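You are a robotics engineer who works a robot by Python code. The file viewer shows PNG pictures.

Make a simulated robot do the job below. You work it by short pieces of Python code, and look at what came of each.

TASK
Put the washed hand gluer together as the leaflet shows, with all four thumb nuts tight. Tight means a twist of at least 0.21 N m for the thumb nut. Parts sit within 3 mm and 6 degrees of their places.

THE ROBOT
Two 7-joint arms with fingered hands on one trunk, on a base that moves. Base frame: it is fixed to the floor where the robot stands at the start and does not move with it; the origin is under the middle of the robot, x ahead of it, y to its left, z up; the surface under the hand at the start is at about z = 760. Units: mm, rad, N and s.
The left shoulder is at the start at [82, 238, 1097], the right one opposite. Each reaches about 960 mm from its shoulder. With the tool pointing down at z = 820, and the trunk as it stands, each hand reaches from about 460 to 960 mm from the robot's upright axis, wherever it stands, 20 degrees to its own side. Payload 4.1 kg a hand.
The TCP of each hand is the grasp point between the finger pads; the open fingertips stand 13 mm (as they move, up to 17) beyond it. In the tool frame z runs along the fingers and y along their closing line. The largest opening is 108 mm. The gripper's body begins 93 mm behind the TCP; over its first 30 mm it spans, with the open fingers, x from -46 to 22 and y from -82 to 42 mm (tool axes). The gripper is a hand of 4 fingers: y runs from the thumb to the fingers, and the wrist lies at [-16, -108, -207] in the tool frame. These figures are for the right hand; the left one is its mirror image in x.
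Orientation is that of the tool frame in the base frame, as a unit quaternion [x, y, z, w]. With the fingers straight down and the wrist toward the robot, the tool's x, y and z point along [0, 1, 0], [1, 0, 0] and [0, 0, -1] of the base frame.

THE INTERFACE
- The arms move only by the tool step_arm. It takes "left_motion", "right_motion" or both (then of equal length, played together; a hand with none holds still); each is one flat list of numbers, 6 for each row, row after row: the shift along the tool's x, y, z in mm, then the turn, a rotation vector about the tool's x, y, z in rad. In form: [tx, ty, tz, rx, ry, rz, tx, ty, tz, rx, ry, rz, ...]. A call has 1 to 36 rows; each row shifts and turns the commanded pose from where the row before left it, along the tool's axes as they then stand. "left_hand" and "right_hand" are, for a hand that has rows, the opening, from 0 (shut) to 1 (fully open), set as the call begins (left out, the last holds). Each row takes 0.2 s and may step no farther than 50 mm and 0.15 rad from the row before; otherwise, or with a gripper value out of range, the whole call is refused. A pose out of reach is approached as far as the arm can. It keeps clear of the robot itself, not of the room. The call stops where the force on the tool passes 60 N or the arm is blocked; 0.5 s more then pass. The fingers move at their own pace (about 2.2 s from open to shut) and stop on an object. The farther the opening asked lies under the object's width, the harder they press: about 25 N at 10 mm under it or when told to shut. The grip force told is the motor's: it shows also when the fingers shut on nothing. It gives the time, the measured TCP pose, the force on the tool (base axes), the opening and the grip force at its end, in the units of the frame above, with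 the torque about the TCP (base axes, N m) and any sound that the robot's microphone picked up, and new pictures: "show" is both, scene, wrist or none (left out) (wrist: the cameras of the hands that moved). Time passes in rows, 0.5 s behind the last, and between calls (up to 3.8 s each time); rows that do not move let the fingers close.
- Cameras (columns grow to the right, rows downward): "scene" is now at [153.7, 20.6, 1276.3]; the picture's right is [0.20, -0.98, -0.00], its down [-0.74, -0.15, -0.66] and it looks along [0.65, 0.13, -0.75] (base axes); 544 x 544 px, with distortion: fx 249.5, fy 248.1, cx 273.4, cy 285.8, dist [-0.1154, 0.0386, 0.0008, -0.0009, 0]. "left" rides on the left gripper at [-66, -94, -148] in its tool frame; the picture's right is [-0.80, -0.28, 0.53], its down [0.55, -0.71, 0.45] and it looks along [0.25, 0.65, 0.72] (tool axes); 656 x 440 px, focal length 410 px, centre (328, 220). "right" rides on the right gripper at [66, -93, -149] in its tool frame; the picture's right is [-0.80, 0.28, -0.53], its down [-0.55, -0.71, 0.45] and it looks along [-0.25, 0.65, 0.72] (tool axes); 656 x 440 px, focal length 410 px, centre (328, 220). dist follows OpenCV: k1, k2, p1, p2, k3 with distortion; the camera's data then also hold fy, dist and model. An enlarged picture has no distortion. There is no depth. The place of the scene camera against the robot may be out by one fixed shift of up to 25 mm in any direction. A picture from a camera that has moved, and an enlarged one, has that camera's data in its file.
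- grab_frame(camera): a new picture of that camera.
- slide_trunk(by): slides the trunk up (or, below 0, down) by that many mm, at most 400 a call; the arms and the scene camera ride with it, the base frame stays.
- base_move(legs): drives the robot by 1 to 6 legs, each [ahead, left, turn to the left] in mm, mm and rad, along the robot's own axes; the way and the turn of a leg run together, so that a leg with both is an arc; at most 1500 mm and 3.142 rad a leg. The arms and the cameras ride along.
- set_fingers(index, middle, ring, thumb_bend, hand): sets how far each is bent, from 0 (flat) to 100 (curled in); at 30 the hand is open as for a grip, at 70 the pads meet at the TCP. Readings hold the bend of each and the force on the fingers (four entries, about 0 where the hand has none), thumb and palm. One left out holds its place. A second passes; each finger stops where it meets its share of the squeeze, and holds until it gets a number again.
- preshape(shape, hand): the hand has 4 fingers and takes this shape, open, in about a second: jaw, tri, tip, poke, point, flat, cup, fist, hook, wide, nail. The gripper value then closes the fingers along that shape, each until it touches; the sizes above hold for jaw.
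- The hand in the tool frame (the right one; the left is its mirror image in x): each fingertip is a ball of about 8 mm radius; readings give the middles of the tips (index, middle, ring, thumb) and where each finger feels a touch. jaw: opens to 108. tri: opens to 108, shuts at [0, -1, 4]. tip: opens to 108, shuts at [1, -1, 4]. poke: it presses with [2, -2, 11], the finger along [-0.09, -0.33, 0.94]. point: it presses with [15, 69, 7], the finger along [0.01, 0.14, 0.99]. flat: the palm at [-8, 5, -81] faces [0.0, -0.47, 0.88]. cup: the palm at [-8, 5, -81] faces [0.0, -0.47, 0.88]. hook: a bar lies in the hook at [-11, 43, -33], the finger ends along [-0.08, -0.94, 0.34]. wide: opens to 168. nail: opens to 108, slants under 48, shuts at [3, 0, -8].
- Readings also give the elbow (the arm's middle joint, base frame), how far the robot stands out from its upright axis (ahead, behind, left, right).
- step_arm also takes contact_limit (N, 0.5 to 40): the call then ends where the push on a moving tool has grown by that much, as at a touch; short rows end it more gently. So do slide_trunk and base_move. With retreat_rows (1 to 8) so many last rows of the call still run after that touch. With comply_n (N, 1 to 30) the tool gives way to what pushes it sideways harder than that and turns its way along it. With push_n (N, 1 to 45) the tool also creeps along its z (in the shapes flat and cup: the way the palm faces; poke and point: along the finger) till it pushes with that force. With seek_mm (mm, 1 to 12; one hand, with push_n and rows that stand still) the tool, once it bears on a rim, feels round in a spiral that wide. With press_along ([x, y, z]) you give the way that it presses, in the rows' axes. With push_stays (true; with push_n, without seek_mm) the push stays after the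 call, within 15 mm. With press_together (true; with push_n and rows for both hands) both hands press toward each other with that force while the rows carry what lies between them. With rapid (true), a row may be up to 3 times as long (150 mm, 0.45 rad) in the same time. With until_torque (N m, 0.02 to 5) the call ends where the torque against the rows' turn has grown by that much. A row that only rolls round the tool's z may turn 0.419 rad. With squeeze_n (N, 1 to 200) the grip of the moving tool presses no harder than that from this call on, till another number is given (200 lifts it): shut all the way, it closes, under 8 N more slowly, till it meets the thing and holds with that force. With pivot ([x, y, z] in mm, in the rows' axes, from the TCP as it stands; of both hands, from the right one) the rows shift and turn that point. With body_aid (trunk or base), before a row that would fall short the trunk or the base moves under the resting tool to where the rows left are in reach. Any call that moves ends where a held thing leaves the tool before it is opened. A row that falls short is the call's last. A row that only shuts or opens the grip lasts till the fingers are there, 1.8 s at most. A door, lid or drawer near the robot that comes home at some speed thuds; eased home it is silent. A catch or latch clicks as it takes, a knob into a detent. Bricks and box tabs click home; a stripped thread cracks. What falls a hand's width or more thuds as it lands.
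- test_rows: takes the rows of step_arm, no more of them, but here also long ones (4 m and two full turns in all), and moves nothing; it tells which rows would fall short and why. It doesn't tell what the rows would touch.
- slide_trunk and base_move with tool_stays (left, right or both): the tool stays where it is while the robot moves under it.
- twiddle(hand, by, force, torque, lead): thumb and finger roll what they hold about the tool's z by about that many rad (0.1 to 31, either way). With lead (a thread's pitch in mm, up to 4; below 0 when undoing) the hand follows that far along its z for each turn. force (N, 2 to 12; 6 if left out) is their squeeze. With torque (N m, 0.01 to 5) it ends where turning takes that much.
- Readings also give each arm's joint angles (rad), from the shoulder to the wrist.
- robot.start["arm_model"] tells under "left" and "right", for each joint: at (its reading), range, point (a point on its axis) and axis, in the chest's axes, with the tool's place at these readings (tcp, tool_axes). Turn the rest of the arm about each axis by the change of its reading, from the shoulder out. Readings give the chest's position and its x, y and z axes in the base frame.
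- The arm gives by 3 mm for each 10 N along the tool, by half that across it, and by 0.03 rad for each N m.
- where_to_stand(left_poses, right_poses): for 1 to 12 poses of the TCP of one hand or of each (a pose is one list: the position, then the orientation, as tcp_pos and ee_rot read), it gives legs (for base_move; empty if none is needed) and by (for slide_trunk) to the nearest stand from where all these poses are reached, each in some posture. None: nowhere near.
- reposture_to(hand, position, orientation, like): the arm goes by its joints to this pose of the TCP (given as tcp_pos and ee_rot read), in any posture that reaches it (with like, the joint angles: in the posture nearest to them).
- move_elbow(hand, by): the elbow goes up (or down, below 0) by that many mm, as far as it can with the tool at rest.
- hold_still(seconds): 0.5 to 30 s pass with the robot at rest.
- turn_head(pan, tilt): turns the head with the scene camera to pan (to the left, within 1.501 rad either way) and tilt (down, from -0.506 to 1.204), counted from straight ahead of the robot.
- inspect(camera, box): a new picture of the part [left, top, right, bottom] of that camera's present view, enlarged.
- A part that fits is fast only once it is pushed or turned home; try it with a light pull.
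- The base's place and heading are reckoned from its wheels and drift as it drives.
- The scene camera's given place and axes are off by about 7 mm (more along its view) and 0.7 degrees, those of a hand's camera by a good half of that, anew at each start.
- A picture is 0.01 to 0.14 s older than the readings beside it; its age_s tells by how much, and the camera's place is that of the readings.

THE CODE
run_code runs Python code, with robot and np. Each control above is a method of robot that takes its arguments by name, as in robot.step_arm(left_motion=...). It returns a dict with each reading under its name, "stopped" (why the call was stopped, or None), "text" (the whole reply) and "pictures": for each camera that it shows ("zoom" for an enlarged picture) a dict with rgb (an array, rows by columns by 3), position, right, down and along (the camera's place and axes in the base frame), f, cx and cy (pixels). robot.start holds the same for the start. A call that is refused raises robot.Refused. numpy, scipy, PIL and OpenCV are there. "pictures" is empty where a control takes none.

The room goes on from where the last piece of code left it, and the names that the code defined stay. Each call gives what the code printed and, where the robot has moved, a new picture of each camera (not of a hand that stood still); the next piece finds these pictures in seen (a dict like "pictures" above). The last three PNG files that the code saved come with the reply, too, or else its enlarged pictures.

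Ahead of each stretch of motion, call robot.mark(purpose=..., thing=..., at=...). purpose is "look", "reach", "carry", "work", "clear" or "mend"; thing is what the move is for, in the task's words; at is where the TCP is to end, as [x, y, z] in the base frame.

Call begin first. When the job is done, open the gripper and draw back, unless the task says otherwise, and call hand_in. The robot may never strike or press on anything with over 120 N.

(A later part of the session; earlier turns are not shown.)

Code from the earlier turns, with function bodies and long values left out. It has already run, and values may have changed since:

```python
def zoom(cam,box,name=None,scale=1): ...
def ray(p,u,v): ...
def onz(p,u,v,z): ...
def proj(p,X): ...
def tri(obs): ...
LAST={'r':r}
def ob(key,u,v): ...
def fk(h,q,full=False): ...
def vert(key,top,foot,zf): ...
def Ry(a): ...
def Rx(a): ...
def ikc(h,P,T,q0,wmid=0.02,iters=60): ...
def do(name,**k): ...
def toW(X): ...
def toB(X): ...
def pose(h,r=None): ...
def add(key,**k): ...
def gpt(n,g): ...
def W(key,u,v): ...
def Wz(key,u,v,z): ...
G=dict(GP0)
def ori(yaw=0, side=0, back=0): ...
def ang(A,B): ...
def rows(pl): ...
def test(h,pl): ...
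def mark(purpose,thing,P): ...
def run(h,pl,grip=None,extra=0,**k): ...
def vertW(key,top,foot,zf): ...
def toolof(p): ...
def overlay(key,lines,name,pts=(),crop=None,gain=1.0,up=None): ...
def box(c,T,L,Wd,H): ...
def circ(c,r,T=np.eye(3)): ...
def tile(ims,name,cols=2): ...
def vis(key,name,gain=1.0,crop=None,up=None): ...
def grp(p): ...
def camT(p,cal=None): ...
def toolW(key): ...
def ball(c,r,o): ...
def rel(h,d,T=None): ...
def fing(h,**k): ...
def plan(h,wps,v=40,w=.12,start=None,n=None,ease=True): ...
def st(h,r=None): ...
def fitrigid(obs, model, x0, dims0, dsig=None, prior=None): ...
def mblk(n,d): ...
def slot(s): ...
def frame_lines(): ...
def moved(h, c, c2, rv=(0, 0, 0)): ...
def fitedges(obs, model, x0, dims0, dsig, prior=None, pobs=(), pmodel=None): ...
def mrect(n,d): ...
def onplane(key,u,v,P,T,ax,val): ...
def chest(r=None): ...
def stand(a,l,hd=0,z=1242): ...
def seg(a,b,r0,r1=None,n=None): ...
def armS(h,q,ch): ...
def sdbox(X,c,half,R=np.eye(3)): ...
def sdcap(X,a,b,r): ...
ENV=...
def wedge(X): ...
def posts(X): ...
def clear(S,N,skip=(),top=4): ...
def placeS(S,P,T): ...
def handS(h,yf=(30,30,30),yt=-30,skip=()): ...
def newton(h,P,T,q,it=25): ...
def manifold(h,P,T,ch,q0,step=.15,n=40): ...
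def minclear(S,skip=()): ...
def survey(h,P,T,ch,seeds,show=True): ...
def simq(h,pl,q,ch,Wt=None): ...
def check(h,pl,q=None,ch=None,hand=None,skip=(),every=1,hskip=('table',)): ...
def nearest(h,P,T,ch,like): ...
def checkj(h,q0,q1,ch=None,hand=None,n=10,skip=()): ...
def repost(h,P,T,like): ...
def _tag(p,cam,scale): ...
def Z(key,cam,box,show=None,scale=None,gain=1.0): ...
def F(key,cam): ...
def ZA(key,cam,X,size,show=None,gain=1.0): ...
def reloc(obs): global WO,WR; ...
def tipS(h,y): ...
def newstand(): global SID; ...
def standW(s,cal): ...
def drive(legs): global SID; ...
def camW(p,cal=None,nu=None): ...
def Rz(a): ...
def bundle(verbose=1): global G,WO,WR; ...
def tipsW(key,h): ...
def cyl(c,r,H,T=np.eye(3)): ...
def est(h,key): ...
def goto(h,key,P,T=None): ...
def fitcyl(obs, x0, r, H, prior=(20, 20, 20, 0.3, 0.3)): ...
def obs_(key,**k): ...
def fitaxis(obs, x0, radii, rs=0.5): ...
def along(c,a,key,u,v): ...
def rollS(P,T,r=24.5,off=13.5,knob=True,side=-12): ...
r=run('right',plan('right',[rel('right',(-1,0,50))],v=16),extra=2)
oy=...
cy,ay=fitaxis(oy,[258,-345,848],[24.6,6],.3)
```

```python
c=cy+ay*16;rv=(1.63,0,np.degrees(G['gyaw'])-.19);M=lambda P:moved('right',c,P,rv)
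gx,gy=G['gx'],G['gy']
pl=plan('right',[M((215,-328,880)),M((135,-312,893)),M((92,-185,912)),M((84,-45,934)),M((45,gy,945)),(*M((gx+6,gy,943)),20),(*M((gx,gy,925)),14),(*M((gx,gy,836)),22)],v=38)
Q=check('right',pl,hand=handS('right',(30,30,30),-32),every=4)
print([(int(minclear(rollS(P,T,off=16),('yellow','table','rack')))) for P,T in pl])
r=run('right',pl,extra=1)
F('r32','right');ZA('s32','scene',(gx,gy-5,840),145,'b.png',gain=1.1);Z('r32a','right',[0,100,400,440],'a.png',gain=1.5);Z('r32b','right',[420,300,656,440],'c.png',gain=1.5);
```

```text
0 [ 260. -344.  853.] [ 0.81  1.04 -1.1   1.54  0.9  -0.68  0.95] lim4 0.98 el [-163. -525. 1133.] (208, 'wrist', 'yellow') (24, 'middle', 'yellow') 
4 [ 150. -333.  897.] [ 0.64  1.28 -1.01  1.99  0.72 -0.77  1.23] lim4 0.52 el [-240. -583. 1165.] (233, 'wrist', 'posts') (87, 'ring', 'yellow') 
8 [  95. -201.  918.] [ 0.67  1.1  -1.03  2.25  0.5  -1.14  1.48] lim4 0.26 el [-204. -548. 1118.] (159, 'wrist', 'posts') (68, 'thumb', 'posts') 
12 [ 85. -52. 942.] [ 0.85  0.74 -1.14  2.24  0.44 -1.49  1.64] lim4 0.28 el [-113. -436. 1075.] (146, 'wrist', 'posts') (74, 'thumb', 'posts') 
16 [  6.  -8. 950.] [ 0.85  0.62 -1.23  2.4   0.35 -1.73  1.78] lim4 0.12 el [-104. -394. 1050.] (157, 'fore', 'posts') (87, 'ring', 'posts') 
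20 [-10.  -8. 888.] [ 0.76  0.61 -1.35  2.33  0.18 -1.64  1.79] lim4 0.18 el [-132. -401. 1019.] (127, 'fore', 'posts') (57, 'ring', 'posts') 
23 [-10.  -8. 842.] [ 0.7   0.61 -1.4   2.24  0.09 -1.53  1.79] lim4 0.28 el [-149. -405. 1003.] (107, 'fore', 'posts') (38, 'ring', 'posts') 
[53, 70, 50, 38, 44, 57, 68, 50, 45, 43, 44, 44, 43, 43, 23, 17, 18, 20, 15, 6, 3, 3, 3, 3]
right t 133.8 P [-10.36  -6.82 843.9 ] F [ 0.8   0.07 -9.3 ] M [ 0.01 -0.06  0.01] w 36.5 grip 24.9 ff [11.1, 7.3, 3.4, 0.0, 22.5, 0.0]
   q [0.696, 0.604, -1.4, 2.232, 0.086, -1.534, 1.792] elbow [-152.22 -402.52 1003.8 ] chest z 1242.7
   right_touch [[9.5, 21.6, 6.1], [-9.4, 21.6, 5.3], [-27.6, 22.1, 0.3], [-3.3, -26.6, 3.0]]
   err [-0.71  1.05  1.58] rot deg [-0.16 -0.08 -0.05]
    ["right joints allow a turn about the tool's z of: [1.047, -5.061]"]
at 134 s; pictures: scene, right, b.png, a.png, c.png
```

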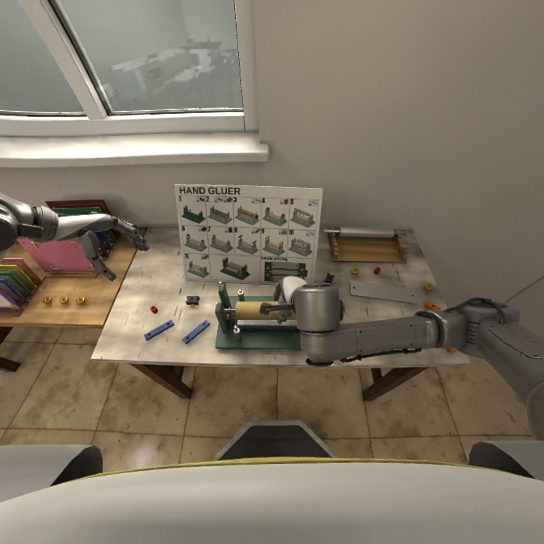

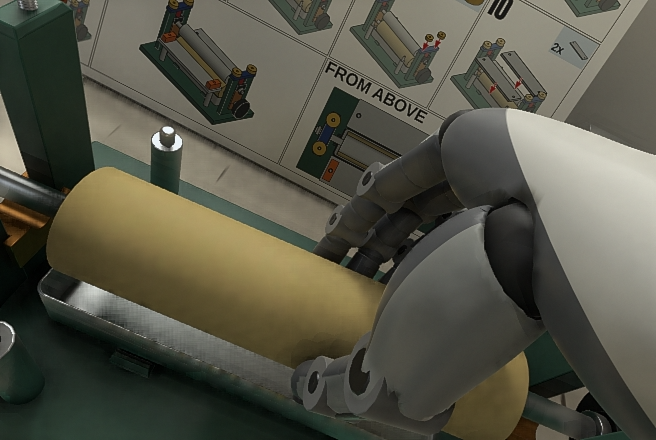

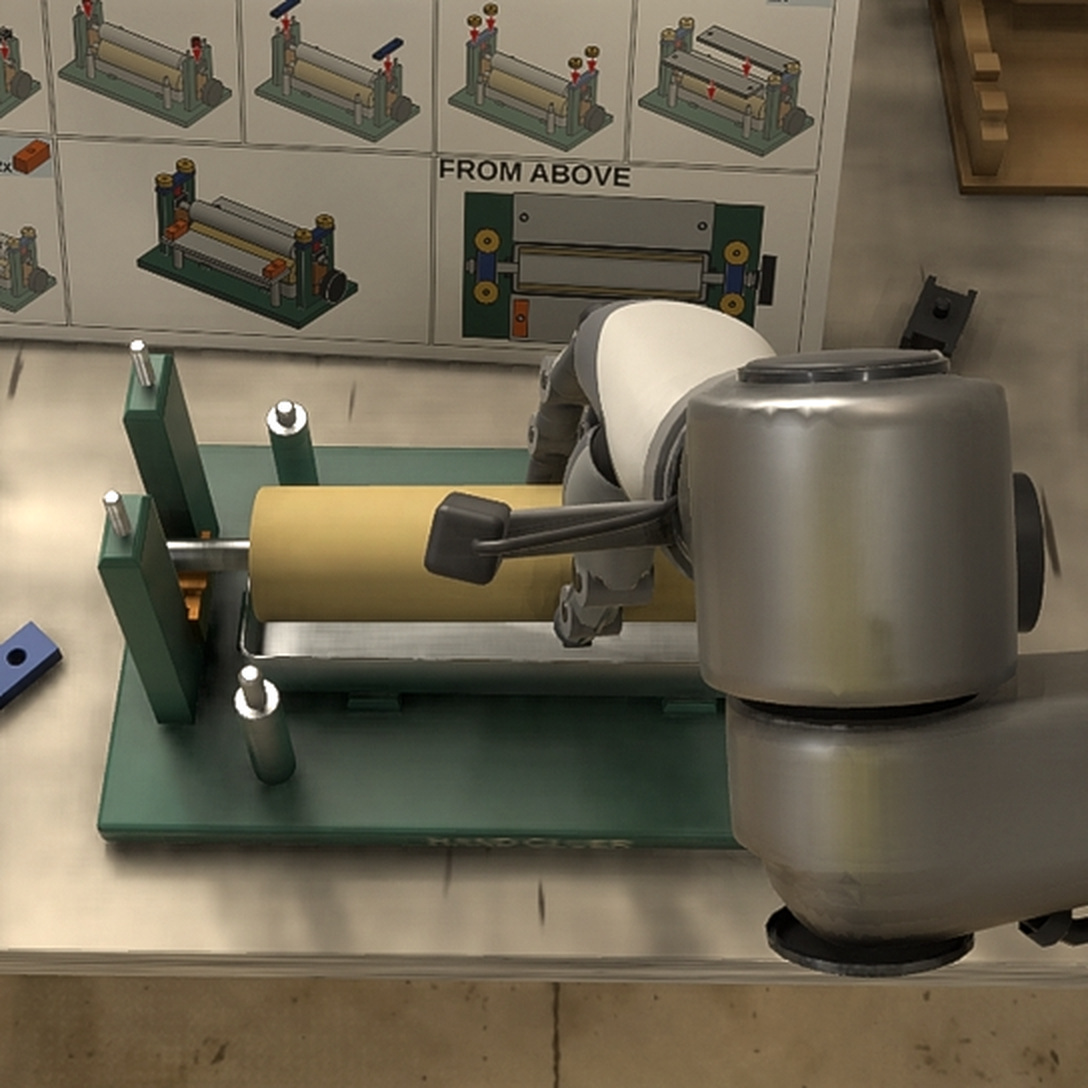

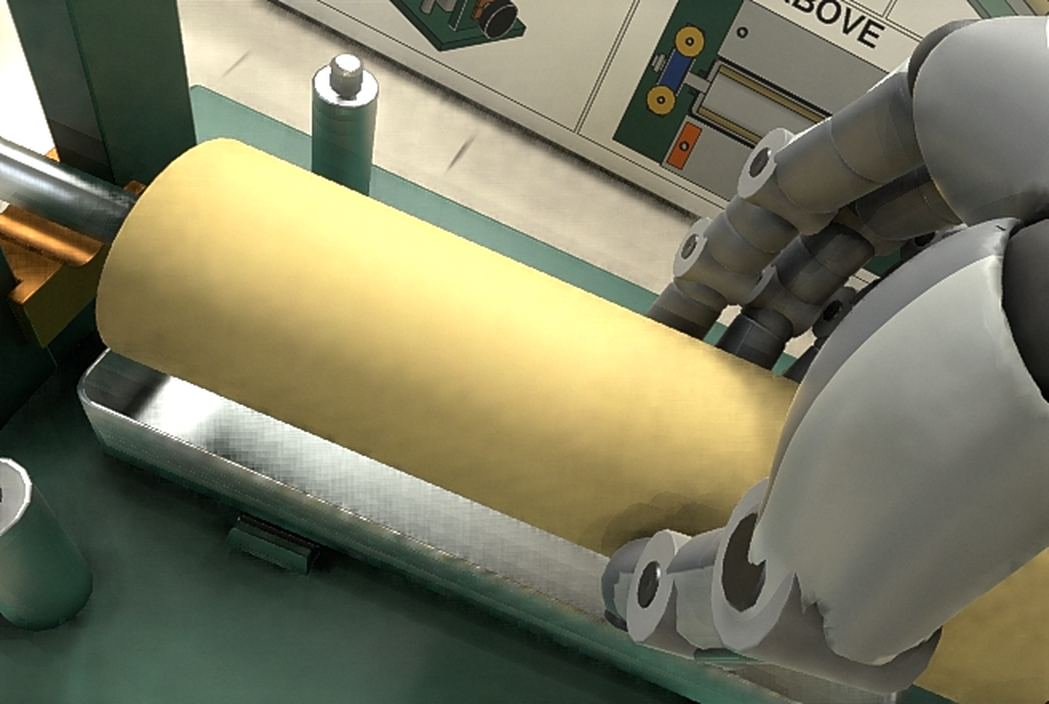

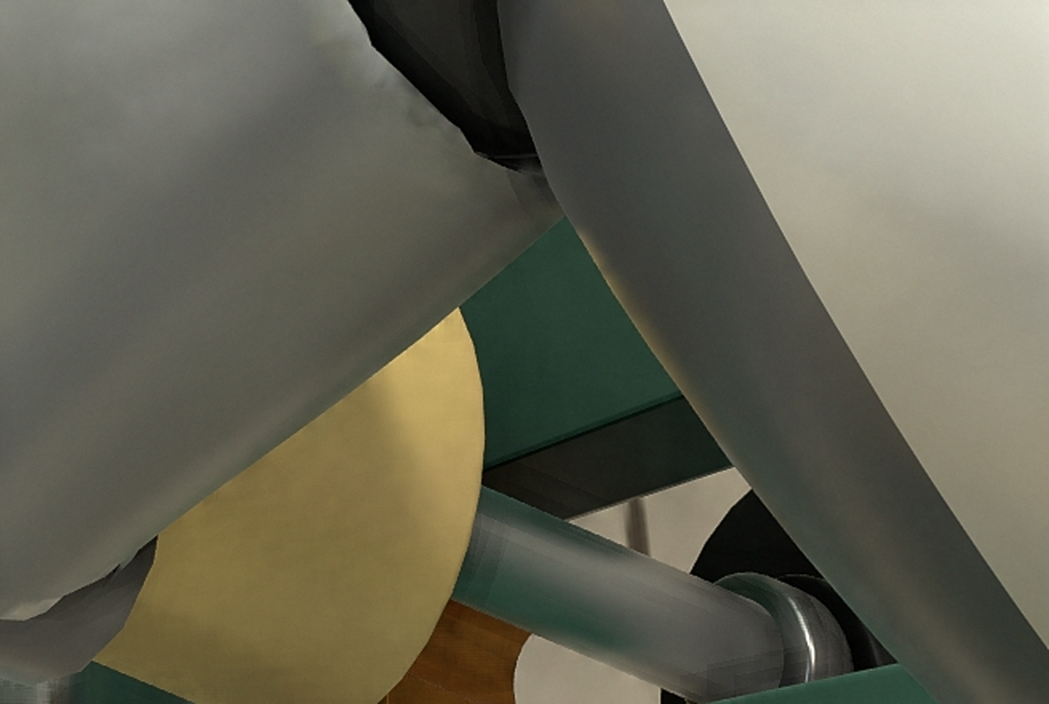

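```python
Z('l32','left',[480,130,656,340],'a.png',gain=1.6);Z('r32c','right',[0,0,200,160],'b.png',gain=1.4);
```

```text
at 134 s; pictures: a.png, b.png
```

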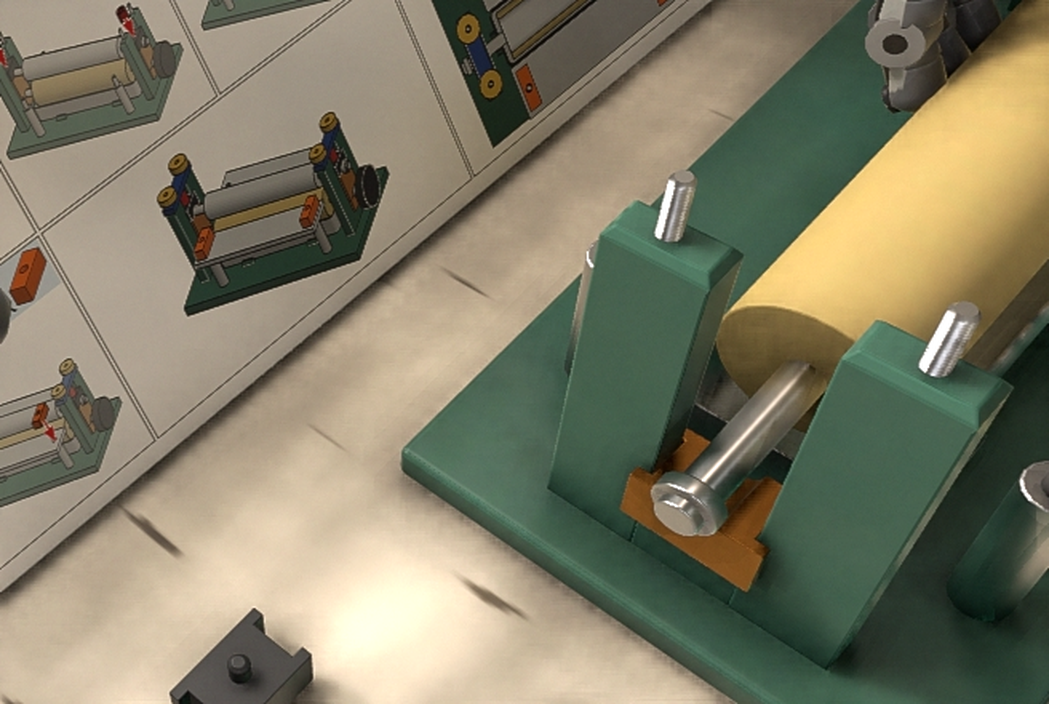

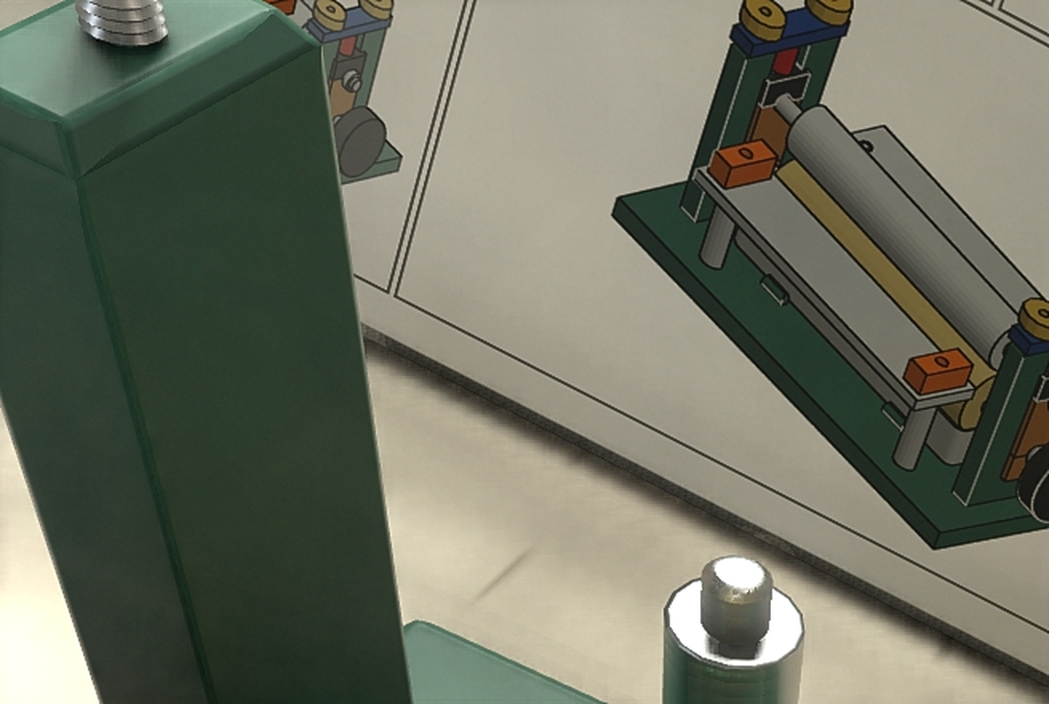

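```python
add('l32',stud_LB=(682,177),stud_LF=(964,311),pcham_LBo=(598,238),picham_LBo=(708,293),picham_LFo=(842,360),pcham_LFo=(977,431),pfoot_LBo=(548,487),pfoot_LFo=(829,668),blackL=(238,663))
add('r32c',pin_LB=(740,574),picham_LBi=(79,178),pcham_LBi=(322,44))
add('s32',stud_LB=(136,346),stud_LF=(111,496),pin_LB=(286,407),pin_LF=(250,673),blackR=(942,304),b2b=(16,656))
bundle(1)
oy=[('s32',0,[(268,486),(440,485),(520,485),(268,621),(500,621),(690,622)]),('s32',1,[(175,542),(245,541),(180,570),(245,570)]),
('r32a',0,[(232,141),(520,266),(795,382),(112,350),(360,452),(605,556)]),('r32b',1,[(483,484),(700,579),(452,599),(680,693)]),('r32b',0,[(95,661),(190,703)]),
('l32',0,[(730,308),(900,128),(1010,12),(990,327),(1045,264)]),('l32',1,[(690,470),(785,368),(728,492),(815,392)])]
cy,ay=fitaxis(oy,[-12,8,836],[24.7,5.9],.3)
print([round(along(cy,ay,*a),1) for a in[('s32',262,487),('s32',262,621),('r32a',225,139),('r32a',108,346),('l32',675,516),('l32',722,490),('r32b',752,573)]])
print(G['gx'],G['gy'],toolW('r32a')[0])
def ringl(c,a,t,r):return circ(c+a*t,r,np.array([np.cross(a,[0,0,1.]),[0,0,1.],a]).T)
L=sum([ringl(cy,ay,t,r) for t,r in[(97.5,24.7),(-97.5,24.7),(149,8.5),(-149,8.5)]],[])
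overlay('l32',L+frame_lines(),'a.png',gain=1.6);overlay('r32b',L,'b.png',gain=1.6);overlay('r32a',L,'c.png',gain=1.3);
```

```text
d3 [-0.87  0.19 -3.46] +- [0.43 0.58 0.87]
{'gx': -12.5, 'gy': 7.6, 'gyaw': -0.0082, 'zb': 775.5, 'sz': 918.2} rms 0.26
axis [-13.     8.   833.34] yaw,tilt deg [-1.1  -2.94] radii [24.95  5.38] sd [0.23 0.47] [0.14 0.29] res [ 0.46  0.52  0.37 -0.76 -0.68 -0.26 -0.51 -0.23  0.09  0.14 -0.43 -0.72 -0.32  0.03 -0.21  0.14  0.5   0.22  0.74  0.55  0.02  0.23  0.24  0.42  0.46  0.39
  0.36 -0.46 -0.66 -0.12 -0.76]
[np.float64(100.1), np.float64(99.5), np.float64(102.3), np.float64(102.1), np.float64(155.8), np.float64(141.6), np.float64(-145.9)]
-12.547289911795735 7.628658511307816 [-10.91  -6.59 841.33]
at 134 s; pictures: a.png, b.png, c.png
```

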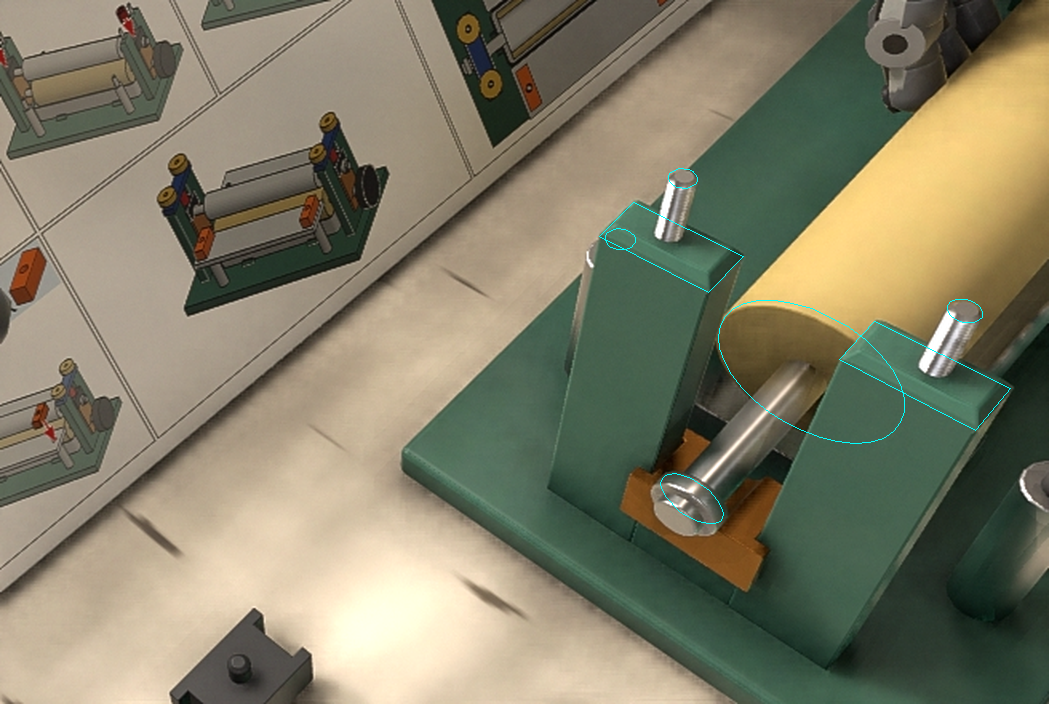

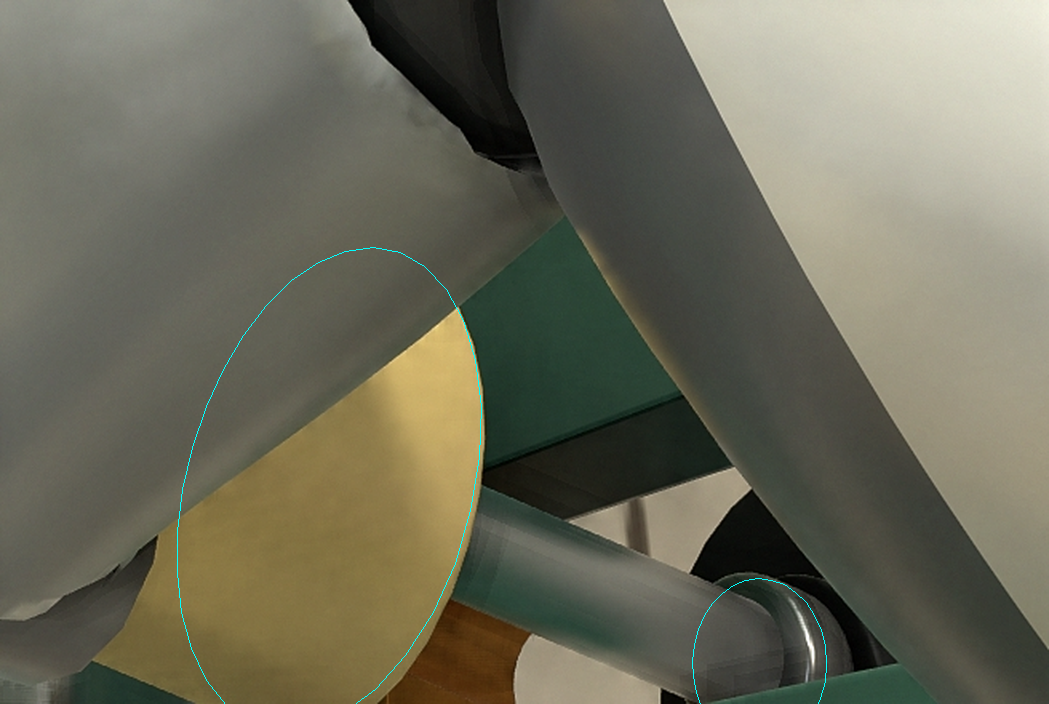

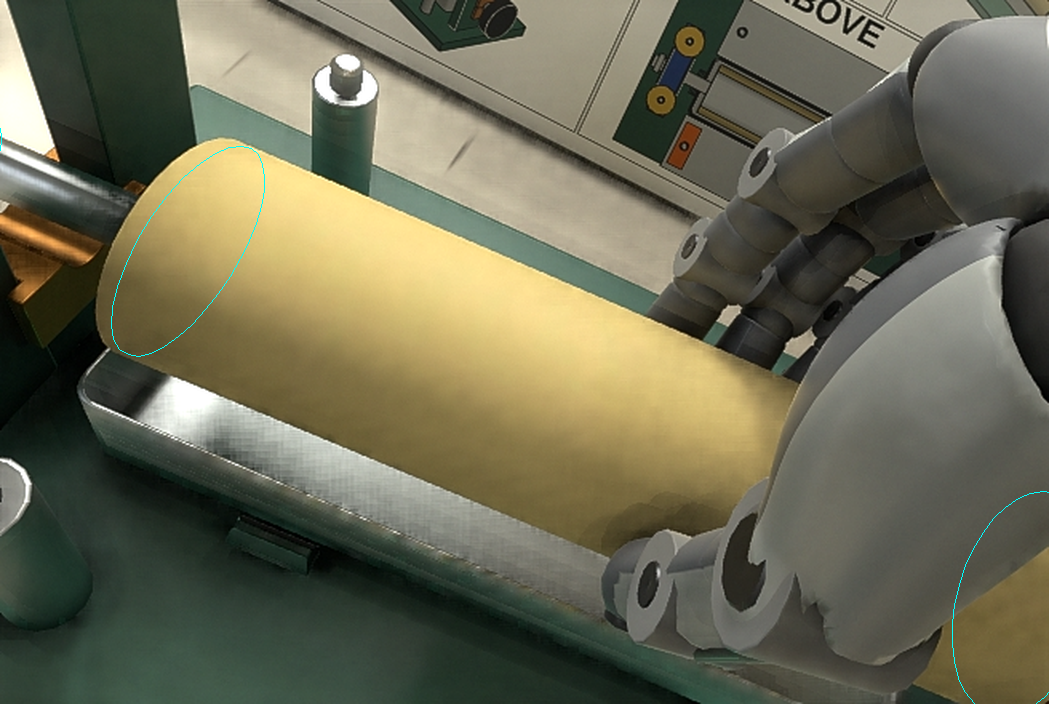

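```python
import inspect as _i
print(pose('right')); print(cy, ay); print(G)
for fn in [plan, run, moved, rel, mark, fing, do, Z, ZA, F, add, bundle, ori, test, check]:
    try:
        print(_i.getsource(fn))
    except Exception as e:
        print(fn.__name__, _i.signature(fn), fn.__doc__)
```

```text
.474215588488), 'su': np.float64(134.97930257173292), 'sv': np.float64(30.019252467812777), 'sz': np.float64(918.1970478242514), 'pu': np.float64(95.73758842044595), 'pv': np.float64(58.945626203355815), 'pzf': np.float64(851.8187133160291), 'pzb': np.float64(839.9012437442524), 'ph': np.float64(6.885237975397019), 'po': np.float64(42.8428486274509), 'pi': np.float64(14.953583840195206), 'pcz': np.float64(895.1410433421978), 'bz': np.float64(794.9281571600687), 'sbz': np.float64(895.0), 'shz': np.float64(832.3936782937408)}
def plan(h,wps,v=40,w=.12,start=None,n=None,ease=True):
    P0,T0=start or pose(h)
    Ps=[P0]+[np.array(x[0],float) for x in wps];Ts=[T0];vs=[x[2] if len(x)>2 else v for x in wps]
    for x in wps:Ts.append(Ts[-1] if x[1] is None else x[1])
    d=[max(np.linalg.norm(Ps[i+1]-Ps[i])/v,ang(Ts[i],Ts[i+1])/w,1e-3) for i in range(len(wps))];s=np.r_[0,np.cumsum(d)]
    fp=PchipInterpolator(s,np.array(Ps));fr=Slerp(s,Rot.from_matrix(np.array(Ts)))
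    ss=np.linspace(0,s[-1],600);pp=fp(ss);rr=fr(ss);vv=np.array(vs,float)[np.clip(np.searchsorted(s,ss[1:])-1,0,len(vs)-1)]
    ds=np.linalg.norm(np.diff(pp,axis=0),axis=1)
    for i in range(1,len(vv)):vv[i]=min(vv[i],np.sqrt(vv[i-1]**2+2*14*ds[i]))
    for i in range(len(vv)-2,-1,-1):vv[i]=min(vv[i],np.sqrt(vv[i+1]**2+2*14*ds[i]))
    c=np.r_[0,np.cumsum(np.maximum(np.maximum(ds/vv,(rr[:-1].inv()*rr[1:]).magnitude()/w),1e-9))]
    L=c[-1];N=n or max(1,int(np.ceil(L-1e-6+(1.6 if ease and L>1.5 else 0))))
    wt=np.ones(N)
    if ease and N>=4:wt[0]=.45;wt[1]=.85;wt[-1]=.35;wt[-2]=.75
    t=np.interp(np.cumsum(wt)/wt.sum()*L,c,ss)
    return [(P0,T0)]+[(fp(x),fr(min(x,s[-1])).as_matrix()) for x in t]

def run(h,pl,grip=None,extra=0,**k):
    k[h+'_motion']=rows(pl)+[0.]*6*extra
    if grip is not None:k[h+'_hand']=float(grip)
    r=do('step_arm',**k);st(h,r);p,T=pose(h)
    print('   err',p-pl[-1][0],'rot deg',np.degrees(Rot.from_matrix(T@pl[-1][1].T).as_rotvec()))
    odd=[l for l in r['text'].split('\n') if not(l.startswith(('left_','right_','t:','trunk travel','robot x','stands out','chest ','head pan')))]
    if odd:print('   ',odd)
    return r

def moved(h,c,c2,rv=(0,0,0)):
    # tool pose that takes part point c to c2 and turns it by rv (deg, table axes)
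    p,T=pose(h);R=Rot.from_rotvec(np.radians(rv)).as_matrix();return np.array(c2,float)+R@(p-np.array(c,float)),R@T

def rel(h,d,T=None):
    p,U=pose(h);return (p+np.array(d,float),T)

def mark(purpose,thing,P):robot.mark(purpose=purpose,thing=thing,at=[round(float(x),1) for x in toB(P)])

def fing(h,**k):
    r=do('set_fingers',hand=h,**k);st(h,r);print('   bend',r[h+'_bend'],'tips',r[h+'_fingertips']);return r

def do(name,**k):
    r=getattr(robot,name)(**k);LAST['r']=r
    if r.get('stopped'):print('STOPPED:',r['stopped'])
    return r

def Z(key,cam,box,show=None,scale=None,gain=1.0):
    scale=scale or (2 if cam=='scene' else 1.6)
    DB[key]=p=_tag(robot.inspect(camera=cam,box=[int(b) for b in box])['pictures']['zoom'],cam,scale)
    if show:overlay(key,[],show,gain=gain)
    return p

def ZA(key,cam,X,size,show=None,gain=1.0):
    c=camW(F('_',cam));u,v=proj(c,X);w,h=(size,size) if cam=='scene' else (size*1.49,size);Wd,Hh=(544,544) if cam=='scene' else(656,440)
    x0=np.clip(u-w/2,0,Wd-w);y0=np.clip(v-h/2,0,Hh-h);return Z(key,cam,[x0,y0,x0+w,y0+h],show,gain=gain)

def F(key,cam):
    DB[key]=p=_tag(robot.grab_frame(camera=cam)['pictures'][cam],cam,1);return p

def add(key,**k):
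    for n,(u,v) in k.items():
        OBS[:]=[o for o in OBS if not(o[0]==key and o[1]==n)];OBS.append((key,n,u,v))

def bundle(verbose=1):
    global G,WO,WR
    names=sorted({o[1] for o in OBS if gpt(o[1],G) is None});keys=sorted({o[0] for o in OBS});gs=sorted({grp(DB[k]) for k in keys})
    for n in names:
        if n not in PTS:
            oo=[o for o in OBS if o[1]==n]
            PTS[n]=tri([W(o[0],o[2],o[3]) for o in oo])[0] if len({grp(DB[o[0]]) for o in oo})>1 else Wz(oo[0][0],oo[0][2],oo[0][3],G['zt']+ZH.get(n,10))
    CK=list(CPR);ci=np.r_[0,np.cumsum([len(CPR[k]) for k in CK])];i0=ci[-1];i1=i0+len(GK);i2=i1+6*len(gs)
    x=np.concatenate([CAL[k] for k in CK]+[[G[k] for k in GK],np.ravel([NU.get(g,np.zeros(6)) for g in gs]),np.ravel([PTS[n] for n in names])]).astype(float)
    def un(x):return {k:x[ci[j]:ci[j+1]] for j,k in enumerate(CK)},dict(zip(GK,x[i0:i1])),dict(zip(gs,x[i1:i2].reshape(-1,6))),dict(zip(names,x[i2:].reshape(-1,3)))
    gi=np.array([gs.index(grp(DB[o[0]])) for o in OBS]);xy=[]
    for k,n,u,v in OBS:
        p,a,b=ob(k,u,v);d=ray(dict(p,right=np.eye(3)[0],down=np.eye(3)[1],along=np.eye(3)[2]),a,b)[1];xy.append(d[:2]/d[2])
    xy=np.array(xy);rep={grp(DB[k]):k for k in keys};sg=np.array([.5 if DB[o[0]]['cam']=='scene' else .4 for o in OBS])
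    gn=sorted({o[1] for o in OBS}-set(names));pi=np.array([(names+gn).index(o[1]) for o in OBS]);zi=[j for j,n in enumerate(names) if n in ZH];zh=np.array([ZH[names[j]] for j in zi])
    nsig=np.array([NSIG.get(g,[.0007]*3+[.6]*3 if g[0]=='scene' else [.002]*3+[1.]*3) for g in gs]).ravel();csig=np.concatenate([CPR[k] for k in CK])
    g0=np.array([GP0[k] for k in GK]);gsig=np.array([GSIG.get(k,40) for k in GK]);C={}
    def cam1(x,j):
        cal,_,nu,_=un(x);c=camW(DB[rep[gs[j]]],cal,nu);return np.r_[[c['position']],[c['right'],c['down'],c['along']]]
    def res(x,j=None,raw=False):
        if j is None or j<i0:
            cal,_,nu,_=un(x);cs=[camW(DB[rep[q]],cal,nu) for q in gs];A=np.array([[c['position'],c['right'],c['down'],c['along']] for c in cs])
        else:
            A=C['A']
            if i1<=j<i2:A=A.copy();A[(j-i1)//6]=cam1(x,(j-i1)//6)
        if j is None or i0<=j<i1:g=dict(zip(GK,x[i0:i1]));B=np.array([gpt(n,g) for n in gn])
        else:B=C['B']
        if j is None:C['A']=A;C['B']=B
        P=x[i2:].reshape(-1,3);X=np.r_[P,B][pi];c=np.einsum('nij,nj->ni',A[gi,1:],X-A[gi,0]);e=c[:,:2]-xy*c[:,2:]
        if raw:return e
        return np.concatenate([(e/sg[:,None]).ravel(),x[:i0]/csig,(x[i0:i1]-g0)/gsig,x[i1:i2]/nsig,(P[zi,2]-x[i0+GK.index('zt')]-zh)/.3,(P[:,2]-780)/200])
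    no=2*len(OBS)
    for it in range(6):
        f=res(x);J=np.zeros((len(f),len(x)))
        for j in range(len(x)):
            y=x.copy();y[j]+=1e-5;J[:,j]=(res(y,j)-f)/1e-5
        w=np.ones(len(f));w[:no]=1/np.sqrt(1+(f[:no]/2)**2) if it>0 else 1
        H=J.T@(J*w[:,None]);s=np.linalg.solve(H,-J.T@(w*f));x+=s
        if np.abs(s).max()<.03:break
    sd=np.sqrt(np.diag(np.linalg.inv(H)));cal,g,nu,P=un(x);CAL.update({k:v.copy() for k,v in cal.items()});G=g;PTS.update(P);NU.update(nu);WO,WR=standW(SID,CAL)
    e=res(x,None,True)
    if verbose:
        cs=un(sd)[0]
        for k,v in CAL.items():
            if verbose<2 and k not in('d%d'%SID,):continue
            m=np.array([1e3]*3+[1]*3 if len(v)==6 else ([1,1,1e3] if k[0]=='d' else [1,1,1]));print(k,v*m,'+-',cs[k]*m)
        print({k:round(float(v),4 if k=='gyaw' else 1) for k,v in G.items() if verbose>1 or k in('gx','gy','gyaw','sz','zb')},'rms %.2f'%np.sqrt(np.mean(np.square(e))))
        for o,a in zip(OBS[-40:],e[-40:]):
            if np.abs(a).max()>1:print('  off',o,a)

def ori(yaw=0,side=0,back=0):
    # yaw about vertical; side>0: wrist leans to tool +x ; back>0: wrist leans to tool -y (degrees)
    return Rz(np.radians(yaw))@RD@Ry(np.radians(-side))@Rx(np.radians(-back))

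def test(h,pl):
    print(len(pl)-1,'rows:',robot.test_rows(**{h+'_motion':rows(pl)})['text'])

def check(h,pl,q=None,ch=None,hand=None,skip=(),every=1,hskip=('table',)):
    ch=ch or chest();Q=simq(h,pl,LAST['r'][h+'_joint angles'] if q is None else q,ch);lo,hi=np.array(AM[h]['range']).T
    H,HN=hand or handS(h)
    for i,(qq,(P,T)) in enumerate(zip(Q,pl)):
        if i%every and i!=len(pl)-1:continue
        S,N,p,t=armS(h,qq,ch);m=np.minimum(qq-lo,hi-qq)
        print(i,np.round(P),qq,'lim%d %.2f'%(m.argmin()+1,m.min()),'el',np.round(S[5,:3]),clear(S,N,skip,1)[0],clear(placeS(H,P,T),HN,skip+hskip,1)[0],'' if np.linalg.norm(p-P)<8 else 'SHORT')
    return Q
at 134 s; pictures: none, as the robot has not moved
```

```python
print(pose('right')); print(cy, ay); print({k:round(float(v),2) for k,v in G.items()})
Z('y_s','scene',[170,250,400,480],'a')
F('y_l','left'); overlay('y_l',[],'b')
F('y_r','right'); overlay('y_r',[],'c')
```

```text
(array([-10.45,  -6.85, 843.9 ]), array([[ 0.02,  1.  ,  0.  ],
       [ 0.97, -0.02,  0.23],
       [ 0.23, -0.  , -0.97]]))
[-13.     8.   833.34] [ 0.02  1.   -0.05]
{'gx': -12.55, 'gy': 7.63, 'gyaw': -0.01, 'zt': 760.13, 'zb': 775.47, 'su': 134.98, 'sv': 30.02, 'sz': 918.2, 'pu': 95.74, 'pv': 58.95, 'pzf': 851.82, 'pzb': 839.9, 'ph': 6.89, 'po': 42.84, 'pi': 14.95, 'pcz': 895.14, 'bz': 794.93, 'sbz': 895.0, 'shz': 832.39}
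Traceback (most recent call last):
  File "code89", line 2, in <module>
    Z('y_s','scene',[170,250,400,480],'a')
    ~^^^^^^^^^^^^^^^^^^^^^^^^^^^^^^^^^^^^^
  File "code56", line 9, in Z
    if show:overlay(key,[],show,gain=gain)
            ~~~~~~~^^^^^^^^^^^^^^^^^^^^^^^
  File "code20", line 20, in overlay
    if name:im.save(name)
            ~~~~~~~^^^^^^
ValueError: unknown file extension:
at 134 s; pictures: 239_zoom.png
```

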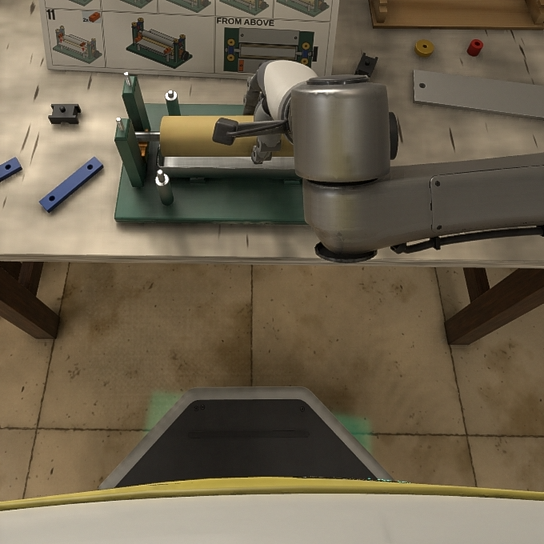

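```python
ZA('y_s','scene',[-12,8,830],150,'a.png')
F('y_l','left'); overlay('y_l',[],'b.png')
F('y_r','right'); overlay('y_r',[],'c.png')
print(ENV.keys() if isinstance(ENV,dict) else ENV)
```

```text
dict_keys(['table', 'wall', 'sill', 'leaflet', 'pages', 'wedge', 'yellow', 'silver', 'rack', 'posts'])
at 134 s; pictures: a.png, b.png, c.png
```

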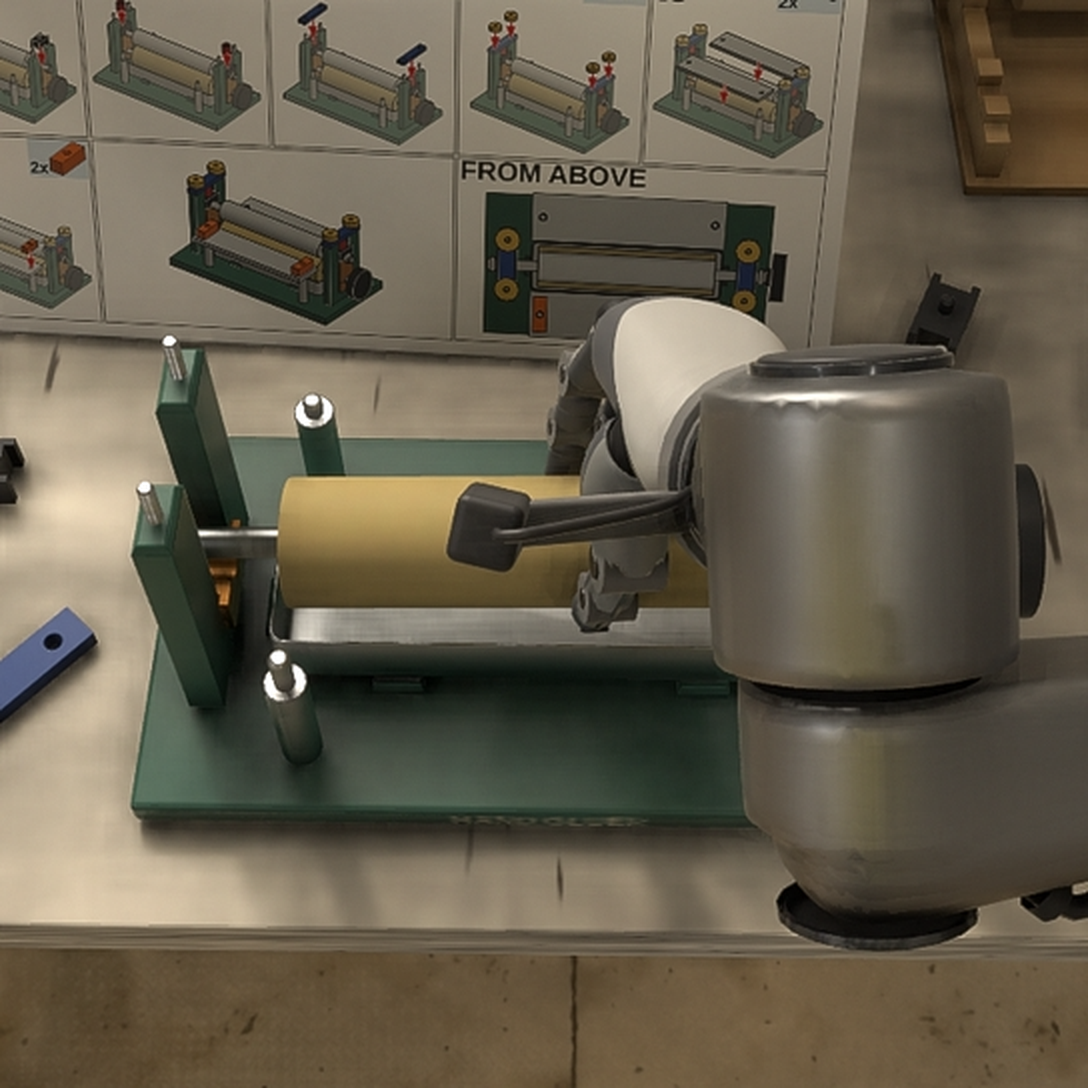

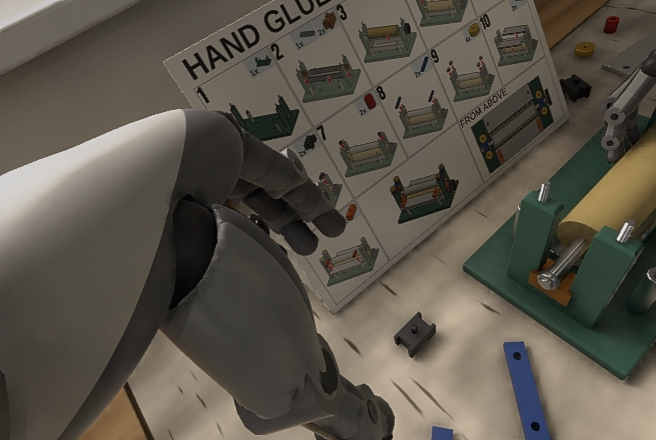

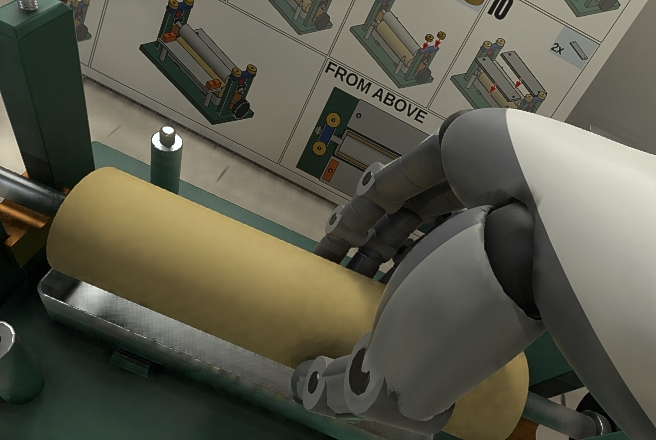

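```python
L=ringl(cy,ay,101,22)+ringl(cy,ay,-98,22)+ringl(cy,ay,149,9)+ringl(cy,ay,-147,9)+[[cy-ay*170,cy+ay*160]]
overlay('y_s',L,'a.png');
Z('y_l2','left',[490,170,656,330]); overlay('y_l2',L,'b.png')
Z('y_r2','right',[430,290,656,440]); overlay('y_r2',L,'c.png')
print(tipsW('y_r','right'), LAST['r']['text'])
```

```text
[array([ 15.8 ,   3.16, 839.93]), array([ 15.94, -14.74, 834.79]), array([ 16.05, -33.25, 835.26]), array([-43.76,  -8.96, 837.23])] t: 133.8
left_tcp_pos: [442.3, 415.5, 1009.0]
left_ee_rot: [0.692, 0.7, -0.124, 0.124]
left_wrist_force: [0.4, 0.6, 0.5]
left_moment: [0.04, 0.0, 0.01]
left_width: 82.4
left_finger_force: 0.0
left_shape: jaw
left_bend: [40.0, 40.0, 40.0, 39.0]
left_finger forces: [0.1, 0.0, 0.0, 0.1, 0.0, 0.1]
left_fingertips: [[-8.7, 47.2, 5.6], [8.4, 47.4, 4.2], [26.7, 47.6, 0.4], [5.4, -48.1, 2.7]]
left_joint angles: [0.145, 0.974, 0.127, 2.262, 1.386, -1.429, 0.363]
left_elbow: [27.9, 461.0, 1036.5]
right_tcp_pos: [565.0, 92.4, 843.9]
right_ee_rot: [0.544, 0.831, 0.063, -0.097]
right_wrist_force: [0.7, 0.4, -9.3]
right_moment: [0.03, -0.05, 0.01]
right_width: 36.5
right_finger_force: 24.9
right_shape: jaw
right_bend: [56.0, 55.0, 56.0, 55.0]
right_finger forces: [11.1, 7.3, 3.4, 0.0, 22.5, 0.0]
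right_fingertips: [[9.7, 26.5, 3.8], [-8.9, 27.0, 4.7], [-26.8, 27.5, 0.0], [-3.9, -32.8, 3.2]]
right_touch: [[9.5, 21.6, 6.1], [-9.4, 21.6, 5.3], [-27.6, 22.1, 0.3], [-3.3, -26.6, 3.0]]
right_joint angles: [0.696, 0.604, -1.4, 2.232, 0.086, -1.534, 1.792]
right_elbow: [601.2, -326.4, 1003.8]
right joints allow a turn about the tool's z of: [1.047, -5.061]
trunk travel left (down, up): [-750.0, 190.0]
robot x, y, heading: [136.8, -101.9, 0.44]
stands out: [586.0, 289.0, 642.0, 466.0]
chest position: [135.3, -99.6, 1242.7]
chest axes: [[0.9043, 0.427, -0.0037], [-0.427, 0.9043, -0.0011], [0.0029, 0.0026, 1.0]]
head pan, tilt: [0.0, 0.948]
at 134 s; pictures: a.png, b.png, c.png
```

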